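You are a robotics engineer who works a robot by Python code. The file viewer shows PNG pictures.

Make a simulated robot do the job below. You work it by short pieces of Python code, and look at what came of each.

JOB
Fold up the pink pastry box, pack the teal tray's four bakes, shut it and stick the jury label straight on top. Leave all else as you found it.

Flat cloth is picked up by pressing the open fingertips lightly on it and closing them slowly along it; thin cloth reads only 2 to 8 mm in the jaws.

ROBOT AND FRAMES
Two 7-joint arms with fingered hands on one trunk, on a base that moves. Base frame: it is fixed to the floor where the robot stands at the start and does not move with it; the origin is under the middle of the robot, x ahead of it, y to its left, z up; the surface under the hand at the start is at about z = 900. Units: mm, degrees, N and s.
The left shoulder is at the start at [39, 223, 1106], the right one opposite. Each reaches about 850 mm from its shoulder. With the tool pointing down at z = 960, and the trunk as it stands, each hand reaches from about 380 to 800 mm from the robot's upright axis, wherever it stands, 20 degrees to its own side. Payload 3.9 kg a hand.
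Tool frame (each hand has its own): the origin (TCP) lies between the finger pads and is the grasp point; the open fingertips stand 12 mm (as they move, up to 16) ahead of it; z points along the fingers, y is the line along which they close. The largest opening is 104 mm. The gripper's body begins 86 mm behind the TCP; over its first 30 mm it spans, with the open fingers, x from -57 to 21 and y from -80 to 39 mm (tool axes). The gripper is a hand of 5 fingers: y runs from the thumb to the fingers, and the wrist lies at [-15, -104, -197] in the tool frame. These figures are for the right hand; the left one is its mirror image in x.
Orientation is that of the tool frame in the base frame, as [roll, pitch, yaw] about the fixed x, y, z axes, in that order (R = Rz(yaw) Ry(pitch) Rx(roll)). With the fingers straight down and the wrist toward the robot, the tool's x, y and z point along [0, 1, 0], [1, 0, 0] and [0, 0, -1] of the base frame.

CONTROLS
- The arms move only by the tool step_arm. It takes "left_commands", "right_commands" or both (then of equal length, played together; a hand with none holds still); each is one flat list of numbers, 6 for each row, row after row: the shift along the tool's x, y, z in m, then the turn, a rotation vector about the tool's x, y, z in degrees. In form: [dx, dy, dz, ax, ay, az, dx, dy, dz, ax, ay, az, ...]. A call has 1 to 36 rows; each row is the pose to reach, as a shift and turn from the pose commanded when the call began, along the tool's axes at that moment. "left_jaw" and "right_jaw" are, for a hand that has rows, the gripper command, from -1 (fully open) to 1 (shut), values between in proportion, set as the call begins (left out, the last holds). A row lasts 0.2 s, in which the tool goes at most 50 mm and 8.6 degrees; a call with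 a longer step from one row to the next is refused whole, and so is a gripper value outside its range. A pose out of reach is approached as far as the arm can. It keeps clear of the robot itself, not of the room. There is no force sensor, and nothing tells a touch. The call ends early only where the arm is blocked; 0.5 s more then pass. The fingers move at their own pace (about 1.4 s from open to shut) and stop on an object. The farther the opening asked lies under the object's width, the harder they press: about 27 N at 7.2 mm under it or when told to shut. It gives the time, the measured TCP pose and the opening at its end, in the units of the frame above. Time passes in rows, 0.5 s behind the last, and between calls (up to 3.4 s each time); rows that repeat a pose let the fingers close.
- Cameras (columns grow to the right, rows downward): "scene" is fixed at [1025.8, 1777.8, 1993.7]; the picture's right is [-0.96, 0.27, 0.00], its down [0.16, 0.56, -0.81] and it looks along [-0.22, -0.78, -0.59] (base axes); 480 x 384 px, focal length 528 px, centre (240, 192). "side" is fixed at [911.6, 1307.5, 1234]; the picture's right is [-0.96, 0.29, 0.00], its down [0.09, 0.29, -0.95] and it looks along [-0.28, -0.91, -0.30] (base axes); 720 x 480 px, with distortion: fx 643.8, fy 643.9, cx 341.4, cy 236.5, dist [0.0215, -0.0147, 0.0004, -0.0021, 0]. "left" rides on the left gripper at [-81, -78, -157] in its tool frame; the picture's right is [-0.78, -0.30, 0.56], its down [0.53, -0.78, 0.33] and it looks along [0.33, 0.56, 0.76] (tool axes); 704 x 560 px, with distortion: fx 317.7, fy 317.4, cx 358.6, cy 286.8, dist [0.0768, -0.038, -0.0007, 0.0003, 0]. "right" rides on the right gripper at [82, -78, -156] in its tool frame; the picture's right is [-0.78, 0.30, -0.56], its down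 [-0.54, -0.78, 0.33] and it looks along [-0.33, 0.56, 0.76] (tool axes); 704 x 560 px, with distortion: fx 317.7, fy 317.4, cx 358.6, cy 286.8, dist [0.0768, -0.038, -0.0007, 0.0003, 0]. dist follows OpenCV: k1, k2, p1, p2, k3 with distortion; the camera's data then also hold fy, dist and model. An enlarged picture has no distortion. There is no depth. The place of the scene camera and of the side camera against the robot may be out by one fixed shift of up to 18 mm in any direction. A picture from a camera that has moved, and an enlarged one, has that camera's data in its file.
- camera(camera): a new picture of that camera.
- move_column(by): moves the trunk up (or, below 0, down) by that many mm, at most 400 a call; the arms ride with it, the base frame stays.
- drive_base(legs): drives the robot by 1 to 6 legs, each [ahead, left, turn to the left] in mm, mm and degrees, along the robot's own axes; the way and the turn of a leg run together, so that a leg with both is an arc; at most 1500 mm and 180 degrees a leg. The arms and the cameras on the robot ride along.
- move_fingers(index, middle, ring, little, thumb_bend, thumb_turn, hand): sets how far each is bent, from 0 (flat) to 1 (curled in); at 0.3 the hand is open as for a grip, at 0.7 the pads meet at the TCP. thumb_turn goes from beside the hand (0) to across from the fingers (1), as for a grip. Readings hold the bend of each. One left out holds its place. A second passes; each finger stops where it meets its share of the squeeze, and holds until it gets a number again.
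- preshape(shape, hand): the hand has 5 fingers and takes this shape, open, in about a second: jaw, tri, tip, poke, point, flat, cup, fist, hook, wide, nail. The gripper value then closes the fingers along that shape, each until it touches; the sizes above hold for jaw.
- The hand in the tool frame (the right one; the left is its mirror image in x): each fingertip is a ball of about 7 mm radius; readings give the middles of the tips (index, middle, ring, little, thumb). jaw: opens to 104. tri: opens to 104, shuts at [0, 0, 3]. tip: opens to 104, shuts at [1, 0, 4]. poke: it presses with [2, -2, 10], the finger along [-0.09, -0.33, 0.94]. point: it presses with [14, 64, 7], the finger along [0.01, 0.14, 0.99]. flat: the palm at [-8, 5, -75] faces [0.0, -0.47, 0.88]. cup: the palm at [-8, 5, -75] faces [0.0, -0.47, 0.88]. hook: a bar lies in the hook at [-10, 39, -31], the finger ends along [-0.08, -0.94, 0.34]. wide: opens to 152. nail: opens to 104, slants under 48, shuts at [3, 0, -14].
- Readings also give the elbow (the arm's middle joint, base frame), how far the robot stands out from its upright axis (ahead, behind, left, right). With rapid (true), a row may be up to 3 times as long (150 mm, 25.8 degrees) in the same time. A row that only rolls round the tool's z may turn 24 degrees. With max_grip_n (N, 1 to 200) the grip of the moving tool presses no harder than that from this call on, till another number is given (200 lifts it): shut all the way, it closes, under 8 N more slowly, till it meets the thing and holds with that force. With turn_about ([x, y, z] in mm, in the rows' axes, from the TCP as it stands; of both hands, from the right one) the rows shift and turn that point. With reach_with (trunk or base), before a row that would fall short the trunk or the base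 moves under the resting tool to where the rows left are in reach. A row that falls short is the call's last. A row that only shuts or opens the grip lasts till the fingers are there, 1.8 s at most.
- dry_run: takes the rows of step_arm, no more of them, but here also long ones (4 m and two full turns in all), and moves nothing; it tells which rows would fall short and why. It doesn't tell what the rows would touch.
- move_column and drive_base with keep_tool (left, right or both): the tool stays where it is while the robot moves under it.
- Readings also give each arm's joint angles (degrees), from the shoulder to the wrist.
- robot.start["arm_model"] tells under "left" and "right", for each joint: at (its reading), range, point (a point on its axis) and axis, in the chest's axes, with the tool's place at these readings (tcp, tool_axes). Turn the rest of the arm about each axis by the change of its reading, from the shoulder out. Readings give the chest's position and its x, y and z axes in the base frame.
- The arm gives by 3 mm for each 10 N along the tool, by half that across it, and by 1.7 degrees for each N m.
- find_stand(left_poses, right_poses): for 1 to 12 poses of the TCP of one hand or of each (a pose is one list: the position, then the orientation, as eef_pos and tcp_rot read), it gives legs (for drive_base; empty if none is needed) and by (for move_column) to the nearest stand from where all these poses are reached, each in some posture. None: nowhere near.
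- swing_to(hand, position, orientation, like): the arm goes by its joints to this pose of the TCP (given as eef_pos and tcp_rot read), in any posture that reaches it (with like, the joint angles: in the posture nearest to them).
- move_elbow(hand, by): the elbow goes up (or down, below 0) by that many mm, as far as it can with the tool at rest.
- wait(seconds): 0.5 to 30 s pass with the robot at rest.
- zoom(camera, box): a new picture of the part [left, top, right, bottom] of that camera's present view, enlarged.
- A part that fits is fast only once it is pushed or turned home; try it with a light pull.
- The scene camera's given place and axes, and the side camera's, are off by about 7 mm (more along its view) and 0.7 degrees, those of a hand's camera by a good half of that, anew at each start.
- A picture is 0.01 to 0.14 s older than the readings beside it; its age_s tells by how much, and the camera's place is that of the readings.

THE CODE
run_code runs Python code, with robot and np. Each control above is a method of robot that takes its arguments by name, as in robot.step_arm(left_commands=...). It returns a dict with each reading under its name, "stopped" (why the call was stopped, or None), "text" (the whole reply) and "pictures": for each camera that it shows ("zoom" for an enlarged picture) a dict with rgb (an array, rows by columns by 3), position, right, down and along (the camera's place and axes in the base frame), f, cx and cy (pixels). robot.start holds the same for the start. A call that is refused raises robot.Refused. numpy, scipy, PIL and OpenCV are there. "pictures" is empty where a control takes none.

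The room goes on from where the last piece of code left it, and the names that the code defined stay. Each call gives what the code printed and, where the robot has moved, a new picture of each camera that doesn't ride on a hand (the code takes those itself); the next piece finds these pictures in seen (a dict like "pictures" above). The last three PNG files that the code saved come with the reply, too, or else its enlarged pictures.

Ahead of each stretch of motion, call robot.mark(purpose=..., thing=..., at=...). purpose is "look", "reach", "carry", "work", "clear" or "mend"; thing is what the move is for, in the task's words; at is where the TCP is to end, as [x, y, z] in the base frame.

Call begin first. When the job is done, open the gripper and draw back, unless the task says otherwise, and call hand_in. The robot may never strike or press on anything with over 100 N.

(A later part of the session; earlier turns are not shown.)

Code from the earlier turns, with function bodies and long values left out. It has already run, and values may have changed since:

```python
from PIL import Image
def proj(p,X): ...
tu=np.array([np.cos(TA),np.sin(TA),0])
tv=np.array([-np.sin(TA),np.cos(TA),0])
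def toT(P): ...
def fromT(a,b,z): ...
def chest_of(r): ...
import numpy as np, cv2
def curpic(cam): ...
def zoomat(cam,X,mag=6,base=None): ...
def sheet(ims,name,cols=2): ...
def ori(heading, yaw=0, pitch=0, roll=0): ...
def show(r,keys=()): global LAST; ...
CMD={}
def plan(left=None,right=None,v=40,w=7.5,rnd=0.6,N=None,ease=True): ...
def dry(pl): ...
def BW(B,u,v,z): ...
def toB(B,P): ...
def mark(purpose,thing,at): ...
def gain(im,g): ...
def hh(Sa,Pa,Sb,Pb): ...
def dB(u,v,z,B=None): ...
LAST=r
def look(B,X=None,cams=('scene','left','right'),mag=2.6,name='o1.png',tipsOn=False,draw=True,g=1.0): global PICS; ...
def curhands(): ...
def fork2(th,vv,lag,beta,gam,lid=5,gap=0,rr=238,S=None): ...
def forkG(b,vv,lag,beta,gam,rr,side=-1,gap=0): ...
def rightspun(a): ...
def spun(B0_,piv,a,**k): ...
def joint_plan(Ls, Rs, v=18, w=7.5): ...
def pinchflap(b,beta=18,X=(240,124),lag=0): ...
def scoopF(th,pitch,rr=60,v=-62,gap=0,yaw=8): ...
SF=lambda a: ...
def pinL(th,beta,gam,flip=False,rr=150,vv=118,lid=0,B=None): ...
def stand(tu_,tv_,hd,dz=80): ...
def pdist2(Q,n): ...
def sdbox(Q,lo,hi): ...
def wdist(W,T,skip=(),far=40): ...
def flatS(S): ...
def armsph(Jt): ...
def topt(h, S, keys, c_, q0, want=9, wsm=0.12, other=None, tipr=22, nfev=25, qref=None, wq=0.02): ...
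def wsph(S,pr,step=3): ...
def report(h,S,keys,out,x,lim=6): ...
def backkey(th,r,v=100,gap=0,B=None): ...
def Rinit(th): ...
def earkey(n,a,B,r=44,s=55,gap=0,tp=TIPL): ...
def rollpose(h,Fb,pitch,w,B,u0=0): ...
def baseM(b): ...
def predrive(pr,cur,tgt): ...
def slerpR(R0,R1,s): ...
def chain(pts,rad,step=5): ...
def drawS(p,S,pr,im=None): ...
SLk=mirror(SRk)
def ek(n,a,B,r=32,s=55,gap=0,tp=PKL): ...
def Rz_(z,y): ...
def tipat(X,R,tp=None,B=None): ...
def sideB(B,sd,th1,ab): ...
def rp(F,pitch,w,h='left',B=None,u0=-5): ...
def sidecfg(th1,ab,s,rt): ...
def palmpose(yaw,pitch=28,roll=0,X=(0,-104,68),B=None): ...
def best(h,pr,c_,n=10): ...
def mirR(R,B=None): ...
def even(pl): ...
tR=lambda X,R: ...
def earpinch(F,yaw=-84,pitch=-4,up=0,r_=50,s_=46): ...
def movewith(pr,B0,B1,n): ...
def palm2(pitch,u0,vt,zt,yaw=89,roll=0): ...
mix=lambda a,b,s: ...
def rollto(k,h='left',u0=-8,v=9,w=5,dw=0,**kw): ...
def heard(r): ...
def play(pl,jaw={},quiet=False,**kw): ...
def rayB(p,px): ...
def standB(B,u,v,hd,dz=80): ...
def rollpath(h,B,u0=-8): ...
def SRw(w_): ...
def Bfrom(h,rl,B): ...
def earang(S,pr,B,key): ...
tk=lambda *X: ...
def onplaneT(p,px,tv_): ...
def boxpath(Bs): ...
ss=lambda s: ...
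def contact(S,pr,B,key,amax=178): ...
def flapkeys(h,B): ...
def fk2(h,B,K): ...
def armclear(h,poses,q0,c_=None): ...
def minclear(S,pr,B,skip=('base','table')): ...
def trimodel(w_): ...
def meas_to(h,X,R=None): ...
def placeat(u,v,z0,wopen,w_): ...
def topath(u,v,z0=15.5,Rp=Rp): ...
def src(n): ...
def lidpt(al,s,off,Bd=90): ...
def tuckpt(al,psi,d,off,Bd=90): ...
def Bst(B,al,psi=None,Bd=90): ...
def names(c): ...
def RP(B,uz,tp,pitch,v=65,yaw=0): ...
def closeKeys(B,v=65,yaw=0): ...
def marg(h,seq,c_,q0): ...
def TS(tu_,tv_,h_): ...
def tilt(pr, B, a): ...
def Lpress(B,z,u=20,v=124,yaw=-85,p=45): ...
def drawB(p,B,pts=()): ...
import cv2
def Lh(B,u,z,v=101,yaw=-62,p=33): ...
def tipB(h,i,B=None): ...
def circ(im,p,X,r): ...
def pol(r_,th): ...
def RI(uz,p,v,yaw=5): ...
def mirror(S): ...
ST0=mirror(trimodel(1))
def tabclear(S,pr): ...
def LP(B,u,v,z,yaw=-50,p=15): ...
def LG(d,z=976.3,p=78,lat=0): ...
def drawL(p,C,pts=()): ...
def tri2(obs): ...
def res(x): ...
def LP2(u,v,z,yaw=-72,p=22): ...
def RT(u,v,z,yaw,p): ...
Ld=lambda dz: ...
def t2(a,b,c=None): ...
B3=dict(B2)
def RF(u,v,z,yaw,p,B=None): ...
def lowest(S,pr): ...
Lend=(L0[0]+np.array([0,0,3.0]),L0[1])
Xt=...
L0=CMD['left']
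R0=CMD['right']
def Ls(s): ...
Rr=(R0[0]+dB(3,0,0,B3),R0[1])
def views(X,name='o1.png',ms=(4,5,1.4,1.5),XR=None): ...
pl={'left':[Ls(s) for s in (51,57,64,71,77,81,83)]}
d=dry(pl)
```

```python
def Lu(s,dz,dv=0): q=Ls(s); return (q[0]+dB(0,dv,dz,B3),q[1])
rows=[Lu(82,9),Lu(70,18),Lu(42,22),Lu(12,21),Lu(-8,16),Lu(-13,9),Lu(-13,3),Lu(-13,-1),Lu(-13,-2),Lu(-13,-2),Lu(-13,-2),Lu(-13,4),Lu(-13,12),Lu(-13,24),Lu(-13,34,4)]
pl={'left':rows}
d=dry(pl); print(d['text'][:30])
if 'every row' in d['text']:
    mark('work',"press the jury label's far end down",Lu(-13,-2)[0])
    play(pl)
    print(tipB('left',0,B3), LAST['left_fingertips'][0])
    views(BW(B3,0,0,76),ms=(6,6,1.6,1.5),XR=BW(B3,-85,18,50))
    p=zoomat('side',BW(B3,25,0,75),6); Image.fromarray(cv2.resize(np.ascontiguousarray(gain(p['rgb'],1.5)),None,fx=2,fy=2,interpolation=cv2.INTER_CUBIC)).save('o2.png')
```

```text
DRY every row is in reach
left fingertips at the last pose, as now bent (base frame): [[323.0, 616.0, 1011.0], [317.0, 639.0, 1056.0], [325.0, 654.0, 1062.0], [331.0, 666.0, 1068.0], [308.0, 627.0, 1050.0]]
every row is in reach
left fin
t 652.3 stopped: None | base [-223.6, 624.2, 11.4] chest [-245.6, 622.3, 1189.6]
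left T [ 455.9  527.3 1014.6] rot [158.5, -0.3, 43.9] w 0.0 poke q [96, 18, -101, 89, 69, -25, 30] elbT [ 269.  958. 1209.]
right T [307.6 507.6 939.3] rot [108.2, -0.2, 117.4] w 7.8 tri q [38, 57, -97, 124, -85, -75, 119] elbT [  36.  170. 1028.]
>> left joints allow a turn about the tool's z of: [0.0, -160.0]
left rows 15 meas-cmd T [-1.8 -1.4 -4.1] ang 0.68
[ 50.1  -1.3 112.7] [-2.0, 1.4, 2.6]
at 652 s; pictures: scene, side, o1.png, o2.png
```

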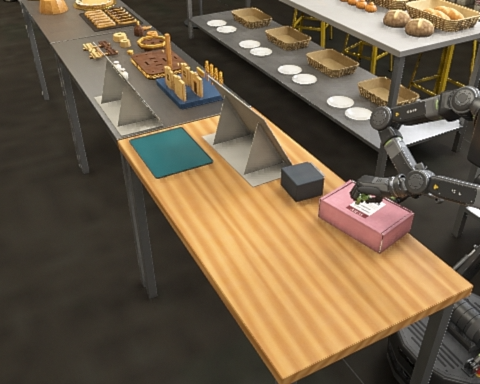

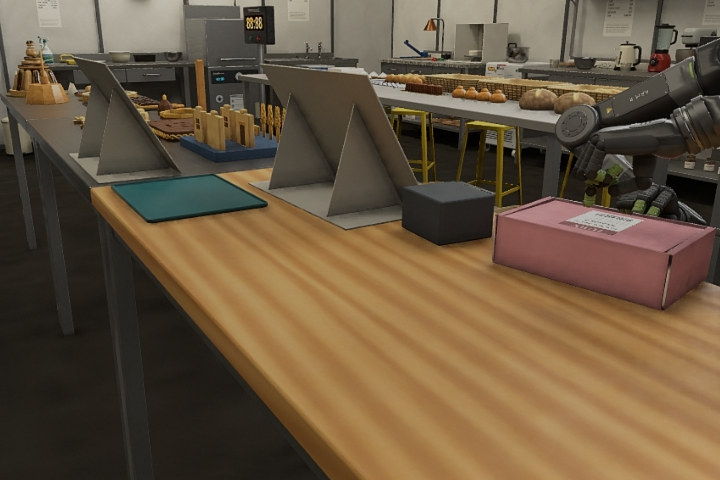

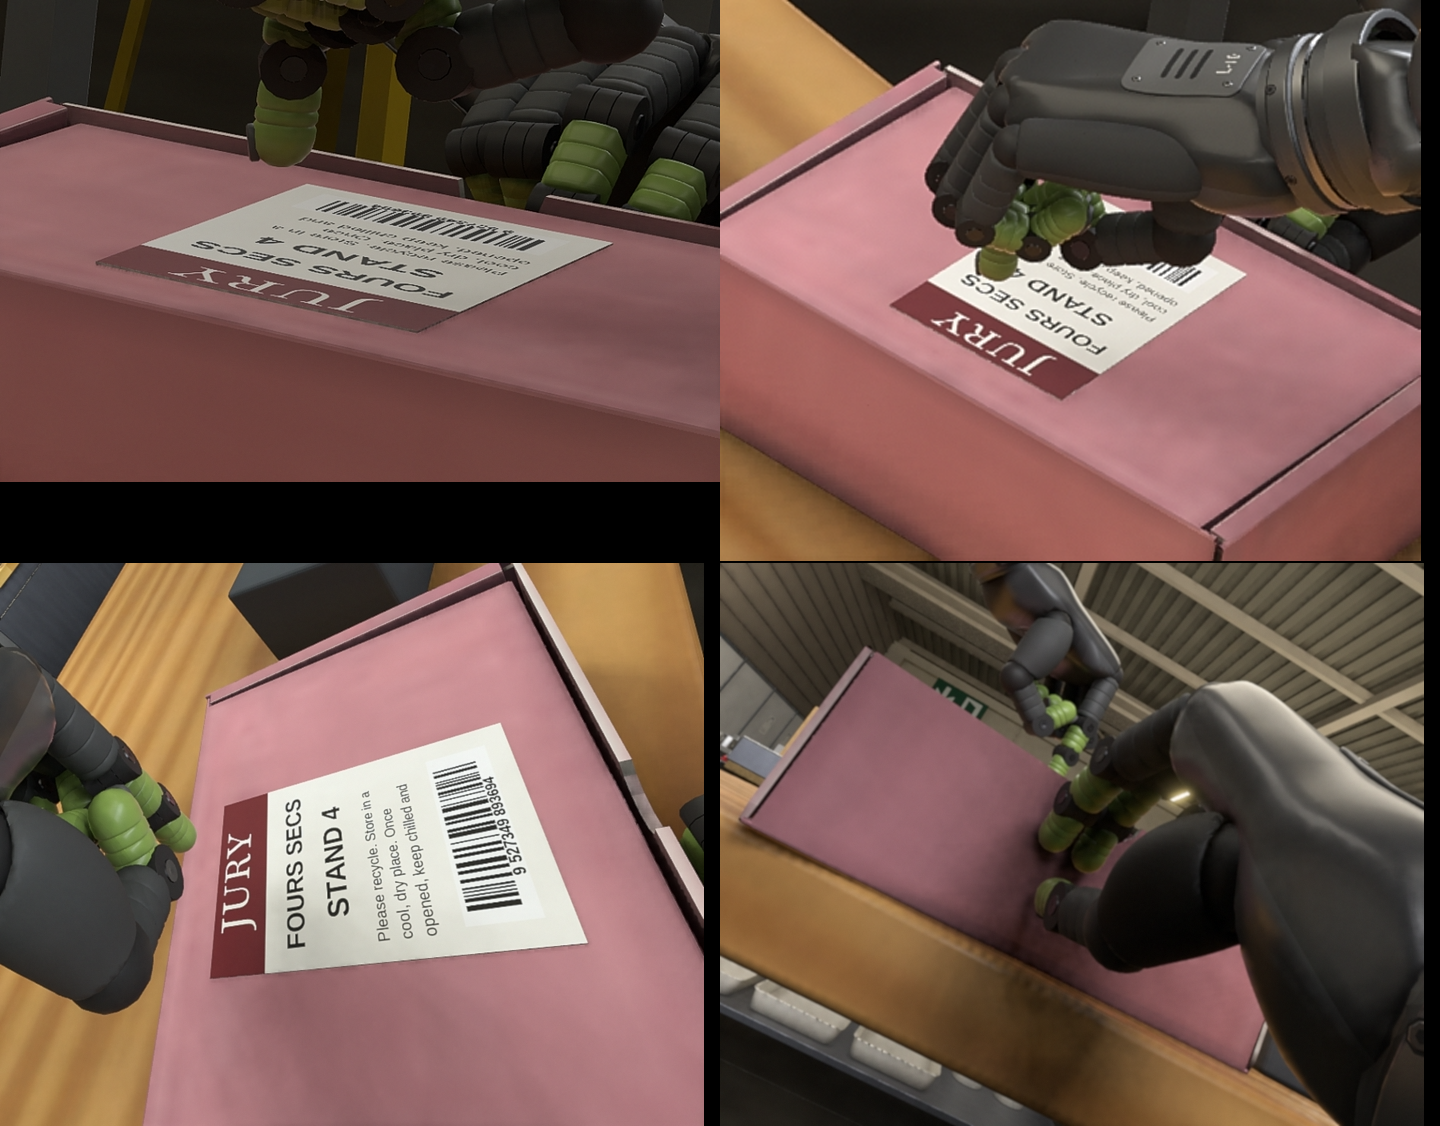

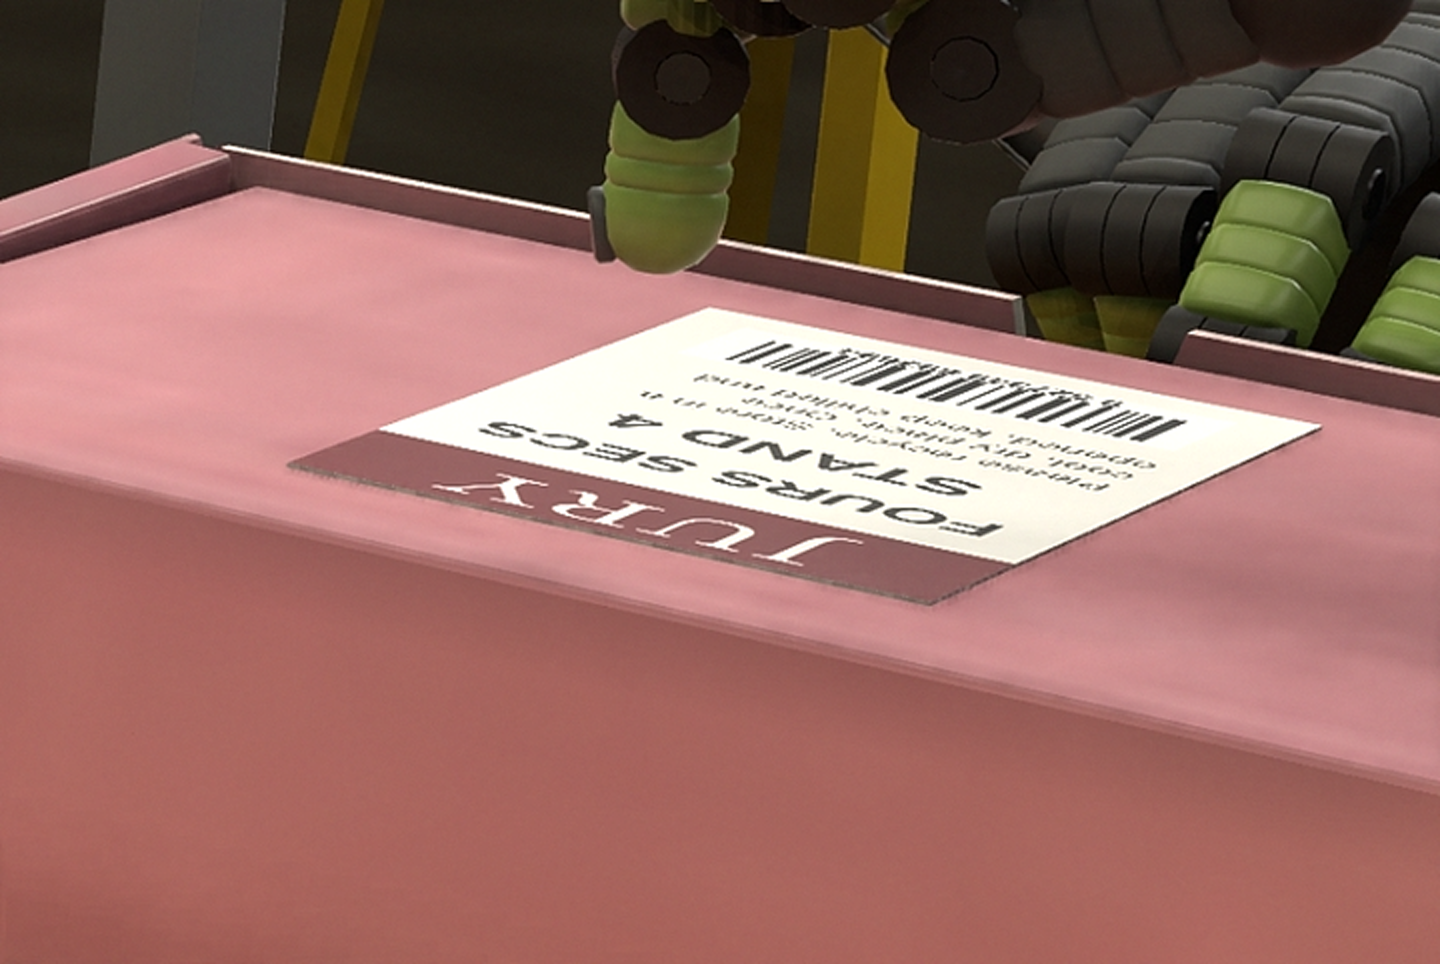

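```python
def rect(p,B,s=3.0):
    U,V=np.meshgrid(np.arange(95,-95,-1/s),np.arange(135,-135,-1/s),indexing='ij')
    Z=75.8-(79-U)*0.044
    th=np.radians(B['th']); X=B['x']+U*np.cos(th)-V*np.sin(th); Y=B['y']+U*np.sin(th)+V*np.cos(th)
    P=np.stack([X,Y,Z+900],-1).reshape(-1,3)
    uv=np.asarray(proj(p,P)); 
    if uv.shape[0]==2: uv=uv.T
    uv=uv.reshape(U.shape+(2,)).astype(np.float32)
    return cv2.remap(np.ascontiguousarray(p['rgb']),uv[...,0],uv[...,1],cv2.INTER_CUBIC)
pl_=curpic('left'); ps=zoomat('scene',BW(B3,0,0,70),4.5)
a=rect(pl_,B3,2.6); b=rect(ps,B3,2.6)
sheet([a,b],'o1.png',2)
z1=zoomat('left',BW(B3,-56,25,71),6); z2=zoomat('left',BW(B3,-56,-30,71),6); z3=zoomat('left',BW(B3,0,38,73),4); z4=zoomat('left',BW(B3,50,30,75),6)
sheet([z['rgb'] for z in (z1,z2,z3,z4)],'o2.png',2)
for im in (a,b):
    g=im.astype(int); m=((g[...,1]>0.85*g[...,0])&(g.min(-1)>150)).astype(np.uint8)
    m=cv2.morphologyEx(m,cv2.MORPH_CLOSE,np.ones((9,9),np.uint8))
    cs,_=cv2.findContours(m,cv2.RETR_EXTERNAL,cv2.CHAIN_APPROX_NONE); c=max(cs,key=cv2.contourArea)
    (cx,cy),(w,h),an=cv2.minAreaRect(c); print('white part centre u,v',95-cy/2.6,135-cx/2.6,'size',w/2.6,h/2.6,'ang',an)
```

```text
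white part centre u,v -8.237762451171875 -0.6674898587740472 size 92.01331505408653 77.56983243502103 ang 88.74555206298828
white part centre u,v -13.77183180588942 -3.18939208984375 size 93.82350628192607 76.73549358661359 ang 88.74095153808594
at 652 s; pictures: o1.png, o2.png
```

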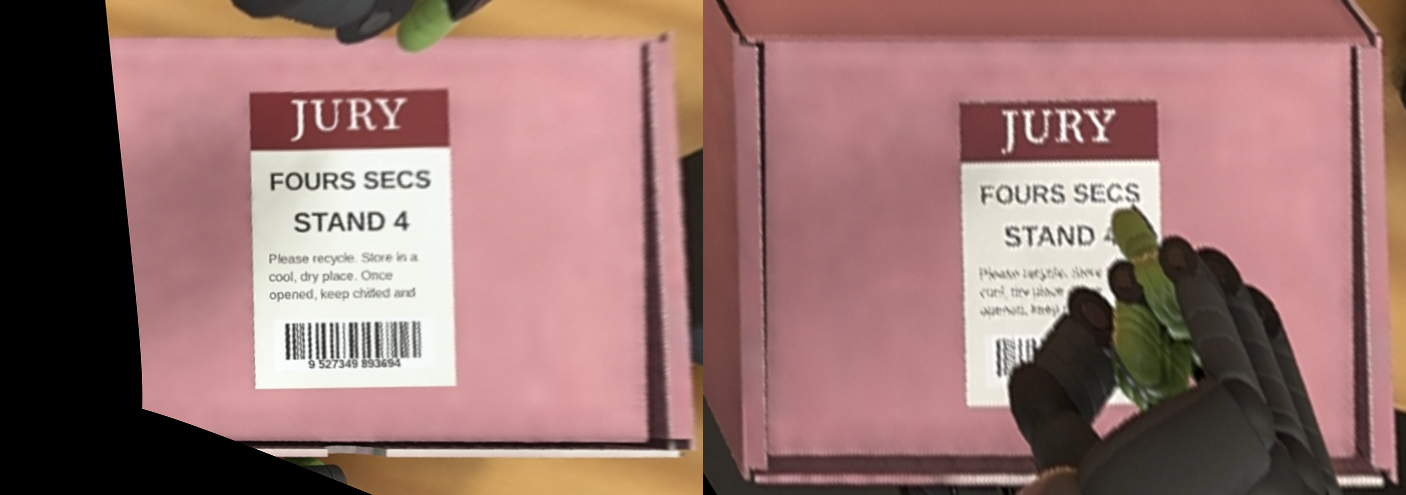

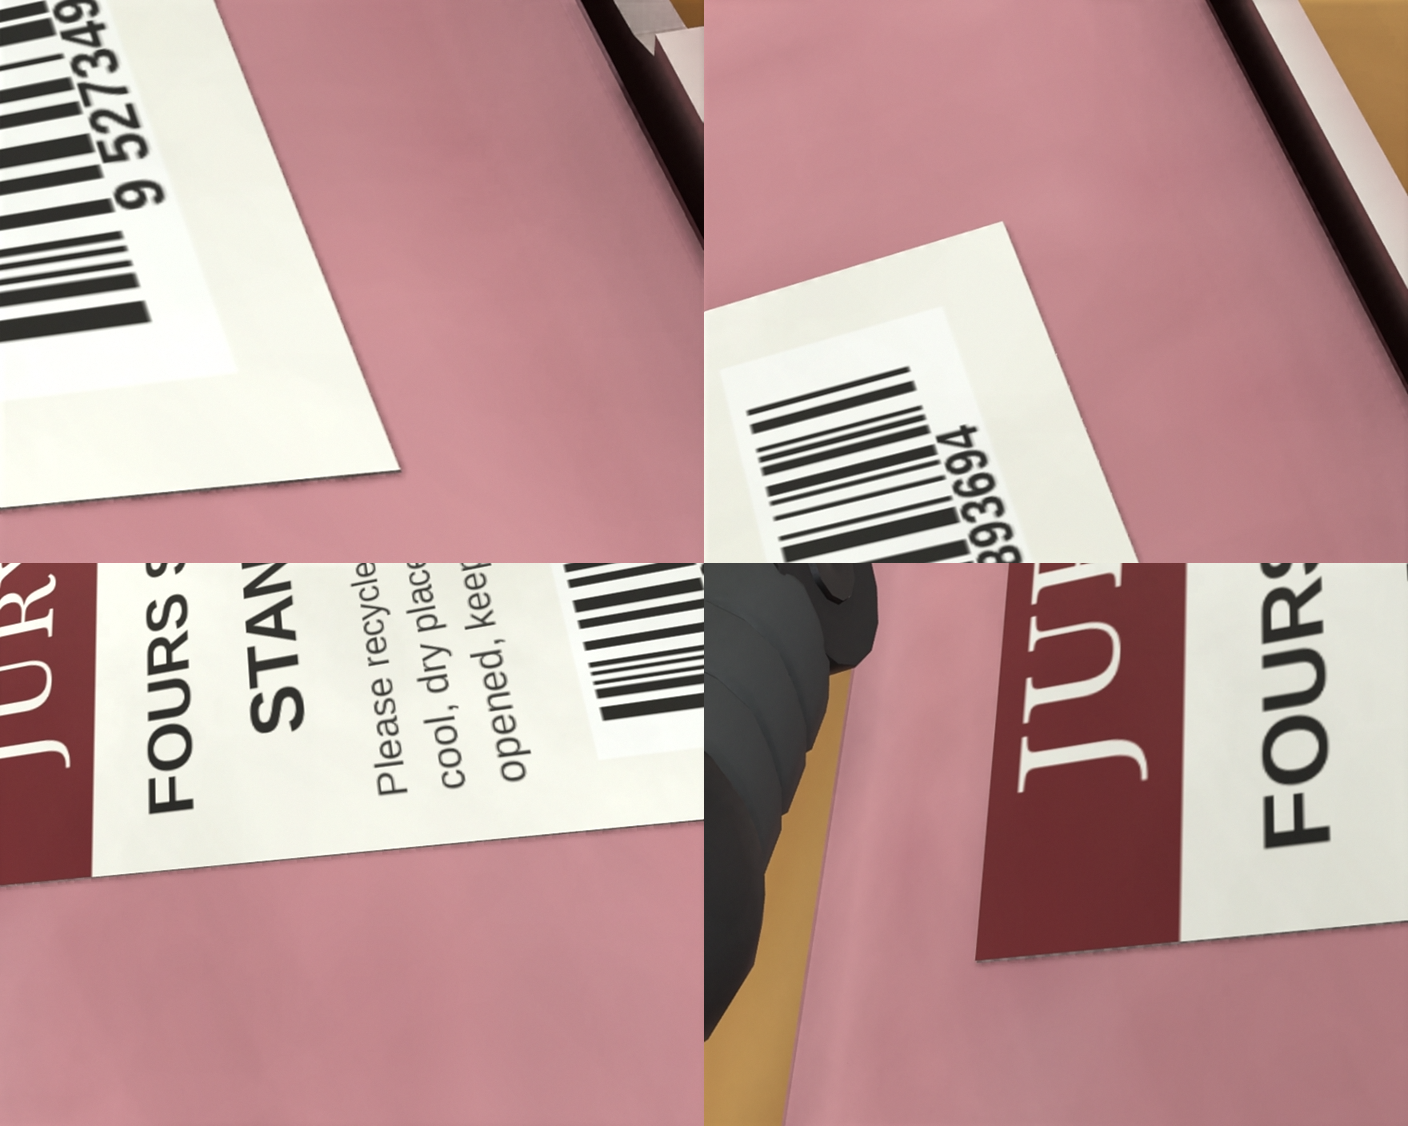

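```python
L0=CMD['left']
Lmid=(L0[0]+dB(-10,25,50,B3),L0[1])
PT=toT(L0[0]); 
Lfin=(fromT(370,720,1085),ori(13,-35,30))
Rp=[RF(-89+s,19,50,-12*s/72,72) for s in (24,48,72)]
pl=plan(left=[Lmid,Lfin],right=Rp,N=15)
print(len(pl['left']),len(pl['right']))
d=dry(pl); print(d['text'][:30])
c_=chest_of(LAST)
print(marg('left',pl['left'],c_,np.array(LAST['left_joint angles'])),marg('right',pl['right'],c_,np.array(LAST['right_joint angles'])))
print([round(hh(SLk,a,ST0,b)[0]) for a,b in zip(pl['left'],pl['right'])])
print([min(lowest(ST0,s).values()) for s in pl['right']])
print([toB(B3,a[0]).round().tolist() for a in pl['left']]); print([toB(B3,a[0]).round().tolist() for a in pl['right']])
```

```text
15 15
DRY every row is in reach
left fingertips at the last pose, as now bent (base frame): [[199.0, 782.0, 1079.0], [176.0, 803.0, 1120.0], [176.0, 820.0, 1126.0], [176.0, 833.0, 1131.0], [173.0, 788.0, 1115.0]]
right fingertips at the last pose, as now bent (base frame): [[253.0, 611.0, 951.0], [258.0, 594.0, 951.0], [202.0, 562.0, 951.0], [198.0, 548.0, 951.0], [247.0, 599.0, 928.0]]
every row is in reach
left fin
[42, 43, 45, 47, 43, 39, 35, 30, 26, 23, 19, 16, 13, 10, 9] [19, 20, 20, 21, 21, 22, 22, 23, 24, 25, 25, 26, 27, 28, 28]
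[140, 143, 144, 144, 144, 144, 146, 149, 154, 161, 169, 176, 185, 193, 196]
[25, 25, 25, 25, 25, 25, 25, 25, 25, 25, 24, 24, 24, 24, 24]
[[52.0, 5.0, 124.0], [50.0, 12.0, 138.0], [46.0, 21.0, 153.0], [43.0, 32.0, 164.0], [41.0, 47.0, 170.0], [38.0, 64.0, 172.0], [35.0, 82.0, 174.0], [32.0, 99.0, 175.0], [29.0, 117.0, 177.0], [27.0, 134.0, 178.0], [24.0, 152.0, 180.0], [21.0, 170.0, 181.0], [18.0, 187.0, 183.0], [16.0, 203.0, 184.0], [15.0, 209.0, 185.0]]
[[-94.0, 20.0, 41.0], [-89.0, 20.0, 41.0], [-84.0, 21.0, 41.0], [-79.0, 21.0, 41.0], [-74.0, 21.0, 41.0], [-68.0, 21.0, 41.0], [-63.0, 21.0, 41.0], [-58.0, 22.0, 41.0], [-53.0, 22.0, 41.0], [-47.0, 22.0, 41.0], [-42.0, 22.0, 41.0], [-37.0, 22.0, 41.0], [-31.0, 22.0, 41.0], [-27.0, 22.0, 41.0], [-25.0, 22.0, 41.0]]
at 652 s; pictures: scene, side
```

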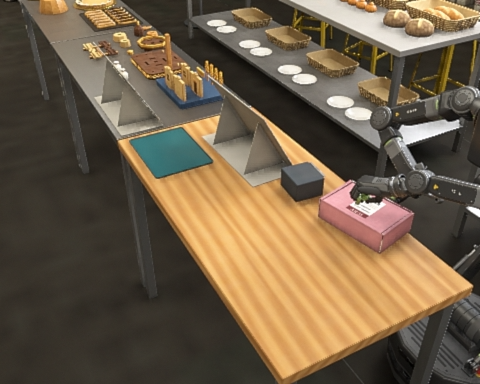

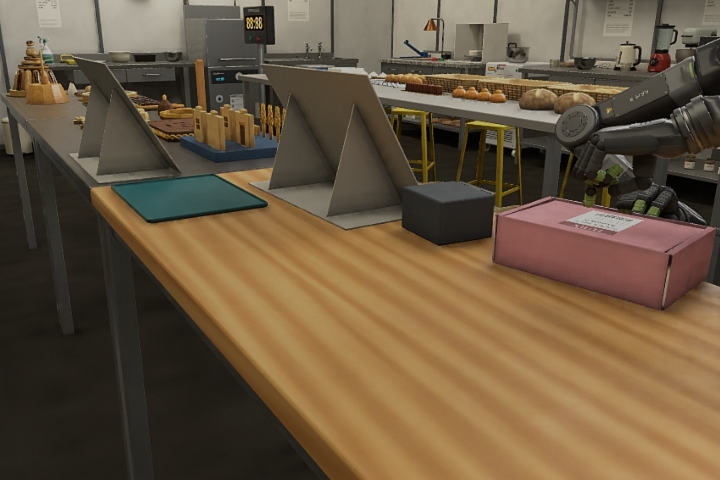

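```python
Lfin=(fromT(400,700,1085),ori(13,-50,25))
pl=plan(left=[Lmid,Lfin],right=Rp,N=15)
d=dry(pl); print(d['text'][:30], marg('left',pl['left'],c_,np.array(LAST['left_joint angles'])))
if 'every row' in d['text']:
    mark('mend','push the pink box back onto the table',Rp[-1][0])
    play(pl)
    print([tipB('right',i,B3) for i in (0,1,4)])
    views(BW(B3,65,0,50),ms=(2.2,3.5,1,1),XR=BW(B3,-15,18,50))
```

```text
DRY every row is in reach
left fingertips at the last pose, as now bent (base frame): [[232.0, 769.0, 1079.0], [218.0, 792.0, 1122.0], [223.0, 809.0, 1128.0], [227.0, 821.0, 1134.0], [211.0, 779.0, 1117.0]]
right fingertips at the last pose, as now bent (base frame): [[253.0, 611.0, 951.0], [258.0, 594.0, 951.0], [202.0, 562.0, 951.0], [198.0, 548.0, 951.0], [247.0, 599.0, 928.0]]
every row is in reach
left fin [42, 43, 44, 46, 46, 44, 41, 38, 35, 33, 31, 29, 27, 25, 24]
t 656.4 stopped: None | base [-223.6, 624.2, 11.4] chest [-246.7, 622.0, 1189.5]
left T [ 400.   700.9 1080. ] rot [155.5, -0.2, 52.9] w 0.0 poke q [103, 51, -98, 119, 64, -32, 38] elbT [ 172. 1118. 1230.]
right T [376.6 529.8 940.8] rot [108.3, -0.2, 105.4] w 7.5 tri q [40, 43, -90, 116, -73, -81, 108] elbT [ 84. 226. 986.]
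>> left joints allow a turn about the tool's z of: [0.0, -140.0]
>> right joints allow a turn about the tool's z of: [150.0, -280.0]
left rows 15 meas-cmd T [ 0.   0.9 -5. ] ang 0.55
right rows 15 meas-cmd T [-0.2  0.7 -0.6] ang 0.5
[array([-15.8,  30.1,  49.8]), array([-18.9,  13.1,  50.8]), array([-25.7,  22.3,  29. ])]
at 656 s; pictures: scene, side, o1.png
```

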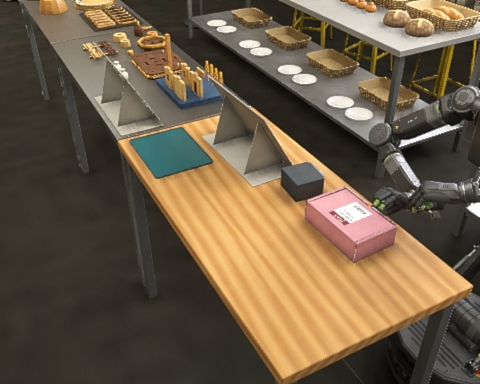

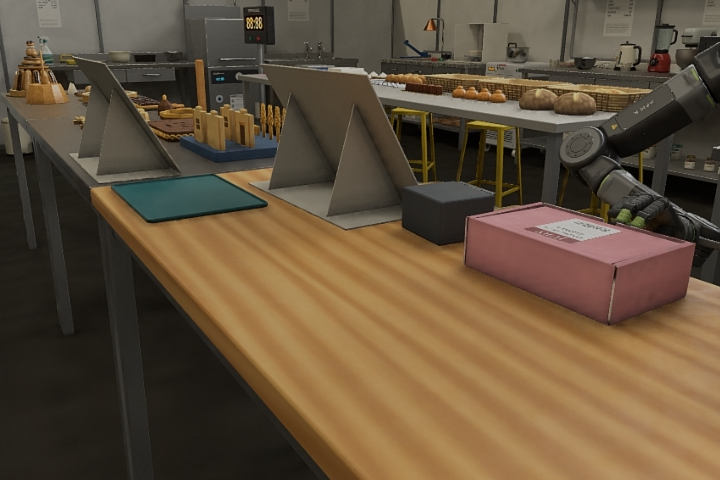

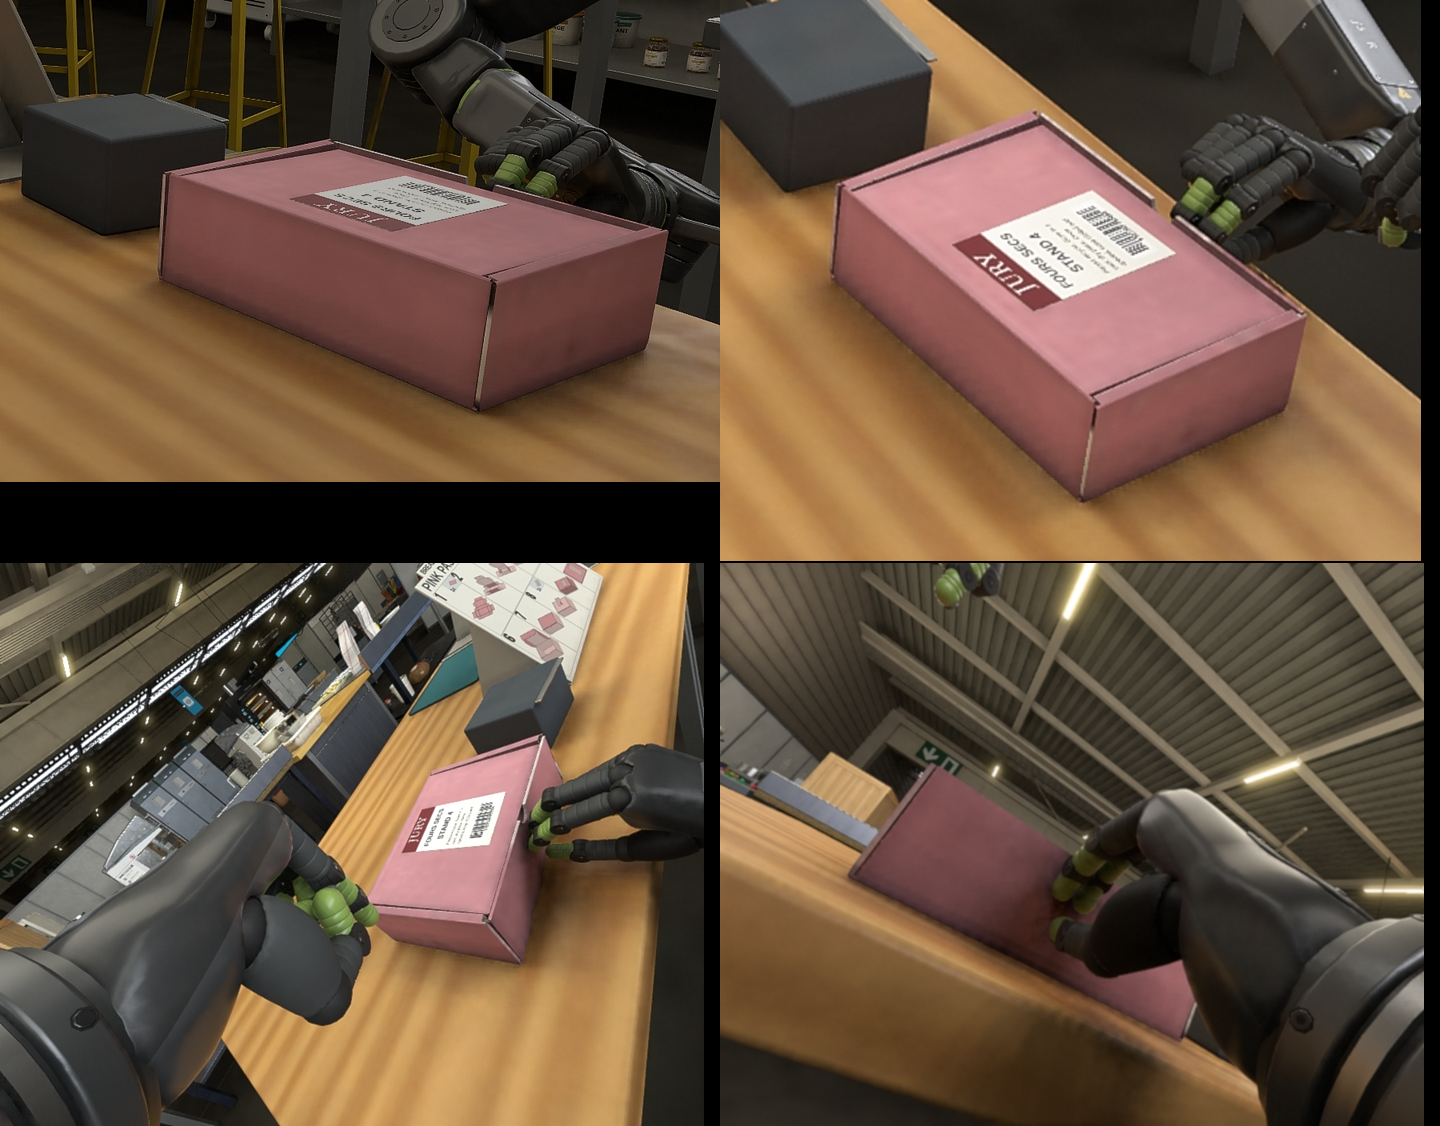

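```python
R0=CMD['right']
w1=(R0[0]+fromT(-42,-4,12)-fromT(0,0,0),R0[1])
w2=(fromT(325,500,1010),ori(13,2,68))
w3=(fromT(325,450,1085),ori(13,8,62))
pl=plan(right=[w1,w2,w3],v=32)
d=dry(pl); print(d['text'][:30], marg('right',pl['right'],chest_of(LAST),np.array(LAST['right_joint angles'])))
print([toT(a[0]).round().tolist() for a in pl['right']])
print([min(lowest(ST0,s).values()) for s in pl['right']])
print([round(hh(SLk,CMD['left'],ST0,b)[0]) for b in pl['right']])
```

```text
DRY right hand would fall short: row 6, 7, 8 (row 6: joint 4 at its end (1 is at the shoulder); short by 14.0 mm and 1.0 degrees; the last pose is in reach with the trunk moved by 50.0 mm; with reach_with the robot looks for a place from which the rows are in reach)
right fingertips at the last pose, as now bent (base frame): [[221.0, 523.0, 1092.0], [228.0, 506.0, 1093.0], [177.0, 469.0, 1104.0], [175.0, 455.0, 1105.0], [214.0, 509.0, 1072.0]]
right hand would fall short: r [26, 21, 15, 8, 8, 8, 8, 8]
[[367.0, 528.0, 944.0], [343.0, 525.0, 954.0], [331.0, 515.0, 975.0], [327.0, 503.0, 1002.0], [325.0, 488.0, 1028.0], [325.0, 471.0, 1054.0], [325.0, 456.0, 1077.0], [325.0, 450.0, 1085.0]]
[27, 37, 59, 86, 97, 120, 145, 152]
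[191, 197, 198, 198, 205, 217, 229, 233]
at 656 s; pictures: scene, side
```

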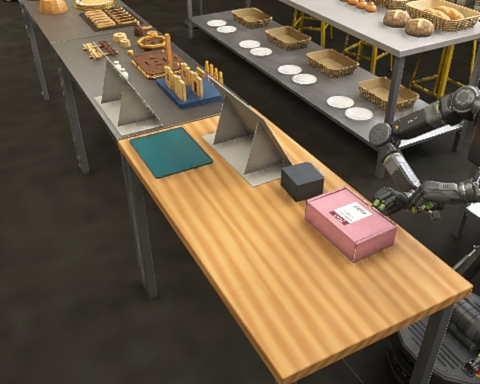

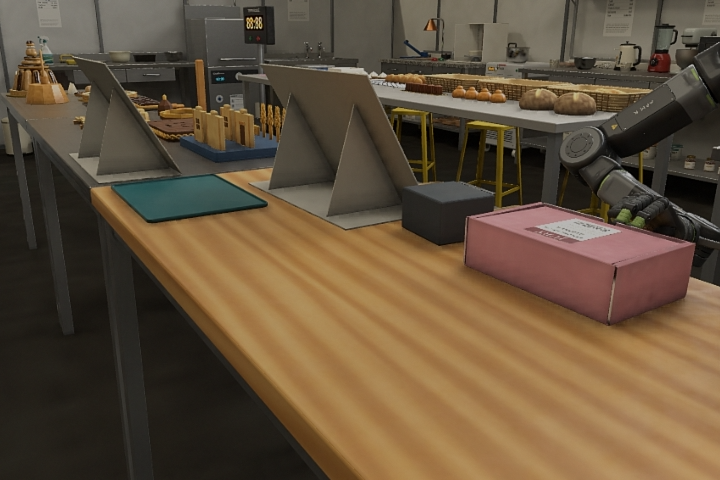

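```python
w1=(R0[0]+fromT(-32,-4,10)-fromT(0,0,0),R0[1])
best=None
for tu,tv,z,yaw,p in ((345,370,1070,0,65),(350,350,1070,0,62),(360,380,1080,0,70),(370,380,1080,-5,70),(380,380,1090,0,70)):
    w2=(fromT(345,490,1000),ori(13,0,70)); w3=(fromT(tu,tv,z),ori(13,yaw,p))
    pl=plan(right=[w1,w2,w3],v=32); d=dry(pl)
    m=marg('right',pl['right'],chest_of(LAST),np.array(LAST['right_joint angles']))
    print(tu,tv,z,d['text'][:40],m)
    if 'every row' in d['text'] and best is None: best=pl
if best is not None:
    mark('clear','the packed pink box',best['right'][-1][0])
    play(best)
    show(robot.preshape(shape='jaw',hand='right'))
    show(robot.preshape(shape='jaw',hand='left'))
```

```text
, -1, -1, -1, -1, -1, -1, -1, -1, -1, -1, -1, -1, -1, -1, -1, -1, -1, -1, -1, -1, -1, -1, -1, -1, -1, -1, -1, -1, -1, -1, -1, -1, -1, -1, -1, -1, -1, -1, -1, -1, -1, -1, -1, -1, -1, -1, -1, -1, -1, -1, -1, -1, -1, -1, -1, -1, -1, -1, -1, -1, -1, -1, -1, -1, -1, -1, -1, -1, -1, -1, -1, -1, -1, -1, -1, -1, -1, -1, -1, -1, -1, -1, -1, -1, -1, -1, -1, -1, -1, -1, -1, -1, -1, -1, -1, -1, -1, -1, -1, -1, -1, -1, -1, -1, -1, -1, -1, -1, -1, -1, -1, -1, -1, -1, -1, -1, -1, -1, -1, -1, -1, -1, -1, -1, -1, -1, -1, -1, -1, -1, -1, -1, -1, -1, -1, -1, -1, -1, -1, -1, -1, -1, -1, -1, -1, -1, -1, -1, -1, -1, -1, -1, -1, -1, -1, -1, -1, -1, -1, -1, -1, -1, -1, -1, -1, -1, -1, -1, -1, -1, -1, -1, -1, -1, -1, -1, -1, -1, -1, -1, -1, -1, -1, -1, -1, -1, -1, -1, -1, -1, -1, -1, -1, -1, -1, -1, -1, -1, -1, -1, -1, -1, -1, -1, -1, -1, -1, -1, -1, -1, -1, -1, -1, -1, -1, -1, -1, -1, -1, -1, -1, -1, -1, -1, -1, -1, -1, -1, -1, -1, -1, -1, -1, -1, -1, -1, -1, -1, -1, -1, -1, -1, -1, -1, -1, -1, -1, -1, -1, -1, -1, -1, -1, -1, -1, -1, -1, -1, -1, -1, -1, -1, -1, -1, -1, -1, -1, -1, -1, -1, -1, -1, -1, -1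, -1, -1, -1, -1, -1, -1, -1, -1, -1, -1, -1, -1, -1, -1, -1, -1, -1, -1, -1, -1, -1, -1, -1, -1, -1, -1, -1, -1, -1, -1, -1, -1, -1, -1, -1, -1, -1, -1, -1, -1, -1, -1, -1, -1, -1, -1, -1, -1, -1, -1, -1, -1, -1, -1, -1, -1, -1, -1, -1, -1, -1, -1, -1, -1, -1, -1, -1, -1, -1, -1, -1, -1, -1, -1, -1, -1, -1, -1, -1, -1, -1, -1, -1, -1, -1, -1, -1, -1, -1, -1, -1, -1, -1, -1, -1, -1, -1, -1, -1, -1, -1, -1, -1, -1, -1, -1, -1, -1, -1, -1, -1, -1, -1, -1, -1, -1, -1, -1, -1, -1, -1, -1, -1, -1, -1, -1, -1, -1, -1, -1, -1, -1, -1, -1, -1, -1, -1, -1, -1, -1, -1, -1, -1, -1, -1, -1, -1, -1, -1, -1, -1, -1, -1, -1, -1, -1, -1, -1, -1, -1, -1, -1, -1, -1, -1, -1, -1, -1, -1, -1, -1, -1, -1, -1, -1, -1, -1, -1, -1, -1, -1, -1, -1, -1, -1, -1, -1, -1, -1, -1, -1, -1, -1, -1, -1, -1, -1, -1, -1, -1, -1, -1, -1, -1, -1, -1, -1, -1, -1, -1, -1, -1, -1, -1, -1, -1, -1, -1, -1, -1, -1, -1, -1, -1, -1, -1, -1, -1, -1, -1, -1, -1, -1, -1, -1, -1, -1, -1, -1, -1, -1, -1, -1, -1, -1, -1, -1, -1, -1, -1, -1, -1, -1, -1, -1, -1, -1, -1, -1, -1, -1, -1, -1, -1, -1, -1, -1, -1, -1, -1, -1, -1, -1, -1, -1, -1, -1, -1, -1, -1, -1, -1, -1, -1, -1, -1, -1, -1, -1, -1, -1, -1, -1, -1, -1, -1, -1, -1, -1, -1, -1, -1, -1, -1, -1, -1, -1, -1, -1, -1, -1, -1, -1, -1, -1, -1, -1, -1, -1, -1, -1, -1, -1, -1, -1, -1, -1, -1, -1, -1, -1, -1, -1, -1, -1, -1, -1, -1, -1, -1, -1, -1, -1, -1, -1, -1, -1, -1, -1, -1, -1, -1, -1, -1, -1, -1, -1, -1, -1, -1, -1, -1, -1, -1, -1, -1, -1, -1, -1, -1, -1, -1, -1, -1, -1, -1, -1, -1, -1, -1, -1, -1, -1, -1, -1, -1, -1, -1, -1, -1, -1, -1, -1, -1, -1, -1, -1, -1, -1, -1, -1, -1, -1, -1, -1, -1, -1, -1, -1, -1, -1, -1, -1, -1, -1, -1, -1, -1, -1, -1, -1, -1, -1, -1, -1, -1, -1, -1, -1, -1, -1, -1, -1, -1, -1, -1, -1, -1, -1, -1, -1, -1, -1, -1, -1, -1, -1, -1, -1, -1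, -1, -1, -1, -1, -1, -1, -1, -1, -1, -1, -1, -1, -1, -1, -1, -1, -1, -1, -1, -1, -1, -1, -1, -1, -1, -1, -1, -1, -1, -1, -1, -1, -1, -1, -1, -1, -1, -1, -1, -1, -1, -1, -1, -1, -1, -1, -1, -1, -1, -1, -1, -1, -1, -1, -1, -1, -1, -1, -1, -1, -1, -1, -1, -1, -1, -1, -1, -1, -1, -1, -1, -1, -1, -1, -1, -1, -1, -1, -1, -1, -1, -1, -1, -1, -1, -1, -1, -1, -1, -1, -1, -1, -1, -1, -1, -1, -1, -1, -1, -1, -1, -1, -1, -1, -1, -1, -1, -1, -1, -1, -1, -1, -1, -1, -1, -1, -1, -1, -1, -1, -1, -1, -1, -1, -1, -1, -1, -1, -1, -1, -1, -1, -1, -1, -1, -1, -1, -1, -1, -1, -1, -1, -1, -1, -1, -1, -1, -1, -1, -1, -1, -1, -1, -1, -1, -1, -1, -1, -1, -1, -1, -1, -1, -1, -1, -1, -1, -1, -1, -1, -1, -1, -1, -1, -1, -1, -1, -1, -1, -1, -1, -1, -1, -1, -1, -1, -1, -1, -1, -1, -1, -1, -1, -1, -1, -1, -1, -1, -1, -1, -1, -1, -1, -1, -1, -1, -1, -1, -1, -1, -1, -1, -1, -1, -1, -1, -1, -1, -1, -1, -1, -1, -1, -1, -1, -1, -1, -1, -1, -1, -1, -1, -1, -1, -1, -1, -1, -1, -1, -1, -1, -1, -1, -1, -1, -1, -1, -1, -1, -1, -1, -1, -1, -1, -1, -1, -1, -1, -1, -1, -1, -1, -1, -1, -1, -1, -1, -1, -1, -1, -1, -1, -1, -1, -1, -1, -1, -1, -1, -1, -1, -1, -1, -1, -1, -1, -1, -1, -1, -1, -1, -1, -1, -1, -1, -1, -1, -1, -1, -1, -1, -1, -1, -1, -1, -1, -1, -1, -1, -1, -1, -1, -1, -1, -1, -1, -1, -1, -1, -1, -1, -1, -1, -1, -1, -1, -1, -1, -1, -1, -1, -1, -1, -1, -1, -1, -1, -1, -1, -1, -1, -1, -1, -1, -1, -1, -1, -1, -1, -1, -1, -1, -1, -1, -1, -1, -1, -1, -1, -1, -1, -1, -1, -1, -1, -1, -1, -1, -1, -1, -1, -1, -1, -1, -1, -1, -1, -1, -1, -1, -1, -1, -1, -1, -1, -1, -1, -1, -1, -1, -1, -1, -1, -1, -1, -1, -1, -1, -1, -1, -1, -1, -1, -1, -1, -1, -1, -1, -1, -1, -1, -1, -1, -1, -1, -1, -1, -1, -1, -1, -1, -1, -1, -1, -1, -1, -1, -1, -1, -1, -1, -1, -1, -1, -1, -1, -1, -1, -1, -1, -1, -1, -1, -1, -1, -1, -1, -1, -1, -1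, -1, -1, -1, -1, -1, -1, -1, -1, -1, -1, -1, -1, -1, -1, -1, -1, -1, -1, -1, -1, -1, -1, -1, -1, -1, -1, -1, -1, -1, -1, -1, -1, -1, -1, -1, -1, -1, -1, -1, -1, -1, -1, -1, -1, -1, -1, -1, -1, -1, -1, -1, -1, -1, -1, -1, -1, -1, -1, -1, -1, -1, -1, -1, -1, -1, -1, -1, -1, -1, -1, -1, -1, -1, -1, -1, -1, -1, -1, -1, -1, -1, -1, -1, -1, -1, -1, -1, -1, -1, -1, -1, -1, -1, -1, -1, -1, -1, -1, -1, -1, -1, -1, -1, -1, -1, -1, -1, -1, -1, -1, -1, -1, -1, -1, -1, -1, -1, -1, -1, -1, -1, -1, -1, -1, -1, -1, -1, -1, -1, -1, -1, -1, -1, -1, -1, -1, -1, -1, -1, -1, -1, -1, -1, -1, -1, -1, -1, -1, -1, -1, -1, -1, -1, -1, -1, -1, -1, -1, -1, -1, -1, -1, -1, -1, -1, -1, -1, -1, -1, -1, -1, -1, -1, -1, -1, -1, -1, -1, -1, -1, -1, -1, -1, -1, -1, -1, -1, -1, -1, -1, -1, -1, -1, -1, -1, -1, -1, -1, -1, -1, -1, -1, -1, -1, -1, -1, -1, -1, -1, -1, -1, -1, -1, -1, -1, -1, -1, -1, -1, -1, -1, -1, -1, -1, -1, -1, -1, -1, -1, -1, -1, -1, -1, -1, -1, -1, -1, -1, -1, -1, -1, -1, -1, -1, -1, -1, -1, -1, -1, -1, -1, -1, -1, -1, -1, -1, -1, -1, -1, -1, -1, -1, -1, -1, -1, -1, -1, -1, -1, -1, -1, -1, -1, -1, -1, -1, -1, -1, -1, -1, -1, -1, -1, -1, -1, -1, -1, -1, -1, -1, -1, -1, -1, -1, -1, -1, -1, -1, -1, -1, -1, -1, -1, -1, -1, -1, -1, -1, -1, -1, -1, -1, -1, -1, -1, -1, -1, -1, -1, -1, -1, -1, -1, -1, -1, -1, -1, -1, -1, -1, -1, -1, -1, -1, -1, -1, -1, -1, -1, -1, -1, -1, -1, -1, -1, -1, -1, -1, -1, -1, -1, -1, -1, -1, -1, -1, -1, -1, -1, -1, -1, -1, -1, -1, -1, -1, -1, -1, -1, -1, -1, -1, -1, -1, -1, -1, -1, -1, -1, -1, -1, -1, -1, -1, -1, -1, -1, -1, -1, -1, -1, -1, -1, -1, -1, -1, -1, -1, -1, -1, -1, -1, -1, -1, -1, -1, -1, -1, -1, -1, -1, -1, -1, -1, -1, -1, -1, -1, -1, -1, -1, -1, -1, -1, -1, -1, -1, -1, -1, -1, -1, -1, -1, -1, -1, -1, -1, -1, -1, -1, -1, -1, -1, -1, -1, -1, -1, -1, -1, -1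, -1, -1, -1, -1, -1, -1, -1, -1, -1, -1, -1, -1, -1, -1, -1, -1, -1, -1, -1, -1, -1, -1, -1, -1, -1, -1, -1, -1, -1, -1, -1, -1, -1, -1, -1, -1, -1, -1, -1, -1, -1, -1, -1, -1, -1, -1, -1, -1, -1, -1, -1, -1, -1, -1, -1, -1, -1, -1, -1, -1, -1, -1, -1, -1, -1, -1, -1, -1, -1, -1, -1, -1, -1, -1, -1, -1, -1, -1, -1, -1, -1, -1, -1]
DRY right hand would fall short: row 13, 14, 15, 16, 17, 18, 19, 20, 21, 22, 23, 24, 25, 26, 27, 28, 29, 30, 31, 32, 33, 34, 35, 36 (row 13: the arm would meet the other arm; short by 24.0 mm and 0.0 degrees; no clear posture reaches the last pose from here; with reach_with the robot looks for a place from which the rows are in reach)
right fingertips at the last pose, as now bent (base frame): [[853.0, 1233.0, 1591.0], [859.0, 1216.0, 1591.0], [803.0, 1184.0, 1592.0], [799.0, 1170.0, 1592.0], [848.0, 1221.0, 1569.0]]
Traceback (most recent call last):
  File "code330", line 6, in <module>
    m=marg('right',pl['right'],chest_of(LAST),np.array(LAST['right_joint angles']))
  File "code249", line 10, in marg
    o=track(h,seq,c_,q0,pr=False); rg=rgR if h=='right' else rgL
  File "code11", line 22, in fk
    Ri=_rod(m['ax'][i],np.radians(q[i]-m['at'][i]))
  File "code11", line 11, in _rod
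    K=np.array([[0,-a[2],a[1]],[a[2],0,-a[0]],[-a[1],a[0],0]]); return np.eye(3)+np.sin(t)*K+(1-np.cos(t))*K@K
                                                                                                ~~~~~~^^^
<run_path>.BrokenOff: this piece has run for an hour
at 656 s; pictures: scene, side
```

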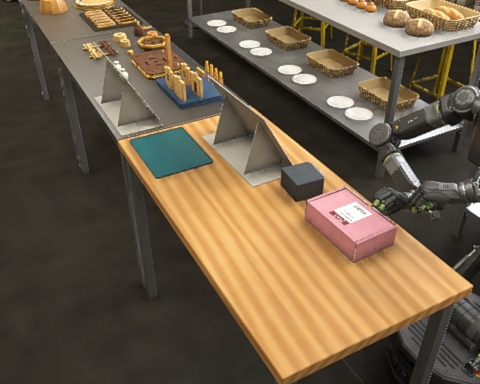

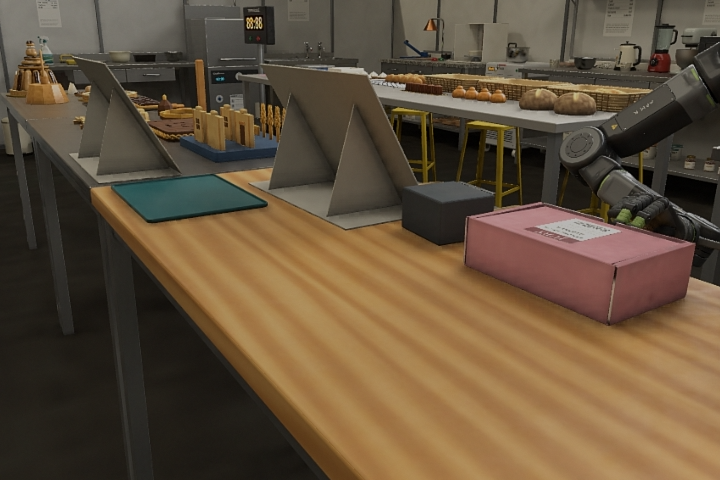

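```python
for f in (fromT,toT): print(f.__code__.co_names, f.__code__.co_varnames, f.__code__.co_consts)
print(tu,tv, CMD['right'][0], LAST['right_eef_pos'], LAST['t'])
used=set()
import types
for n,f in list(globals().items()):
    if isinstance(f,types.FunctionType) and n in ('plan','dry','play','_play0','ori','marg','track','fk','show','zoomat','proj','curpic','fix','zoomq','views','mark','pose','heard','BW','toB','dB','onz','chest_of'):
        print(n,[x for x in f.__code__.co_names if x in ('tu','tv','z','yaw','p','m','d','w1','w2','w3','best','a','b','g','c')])
```

```text
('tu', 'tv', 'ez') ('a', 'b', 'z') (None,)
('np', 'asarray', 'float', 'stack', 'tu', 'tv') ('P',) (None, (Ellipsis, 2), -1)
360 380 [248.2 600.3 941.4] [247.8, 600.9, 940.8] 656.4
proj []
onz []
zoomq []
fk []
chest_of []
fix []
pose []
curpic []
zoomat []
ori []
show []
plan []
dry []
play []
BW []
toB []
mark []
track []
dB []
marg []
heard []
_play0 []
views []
at 656 s; pictures: none, as the robot has not moved
```

```python
tu=np.array([np.cos(np.radians(13)),np.sin(np.radians(13)),0]); tv=np.array([-tu[1],tu[0],0])
print(toT(np.array(LAST['right_eef_pos'])),'(was 376.6 529.8)')
R0=CMD['right']
w1=(R0[0]-32*tu-4*tv+np.array([0,0,10.]),R0[1])
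cands=[]
for c5 in ((345,370,1070,0,65),(360,380,1080,0,70),(375,380,1080,-5,70)):
    w2=(fromT(345,490,1000),ori(13,0,70)); w3=(fromT(*c5[:3]),ori(13,c5[3],c5[4]))
    pl=plan(right=[w1,w2,w3],v=32)
    assert len(pl['right'])<20
    d=robot.dry_run if False else dry(pl)
    print(c5,len(pl['right']),marg('right',pl['right'],chest_of(LAST),np.array(LAST['right_joint angles'])))
    cands.append((c5,pl,'every row' in d['text']))
print([(c[0],c[2]) for c in cands])
```

```text
[376.6 529.8 940.8] (was 376.6 529.8)
DRY every row is in reach
right fingertips at the last pose, as now bent (base frame): [[260.0, 449.0, 1077.0], [265.0, 431.0, 1078.0], [209.0, 401.0, 1086.0], [204.0, 388.0, 1087.0], [252.0, 437.0, 1057.0]]
(345, 370, 1070, 0, 65) 9 [26, 21, 16, 11, 7, 5, 3, 3, 3]
DRY every row is in reach
right fingertips at the last pose, as now bent (base frame): [[272.0, 462.0, 1088.0], [276.0, 444.0, 1089.0], [220.0, 414.0, 1091.0], [215.0, 401.0, 1092.0], [265.0, 450.0, 1066.0]]
(360, 380, 1080, 0, 70) 9 [26, 21, 16, 11, 8, 6, 5, 5, 4]
DRY every row is in reach
right fingertips at the last pose, as now bent (base frame): [[287.0, 465.0, 1088.0], [290.0, 447.0, 1089.0], [231.0, 422.0, 1091.0], [226.0, 409.0, 1092.0], [280.0, 453.0, 1066.0]]
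(375, 380, 1080, -5, 70) 9 [26, 21, 16, 11, 9, 7, 6, 6, 6]
[((345, 370, 1070, 0, 65), True), ((360, 380, 1080, 0, 70), True), ((375, 380, 1080, -5, 70), True)]
at 656 s; pictures: scene, side
```

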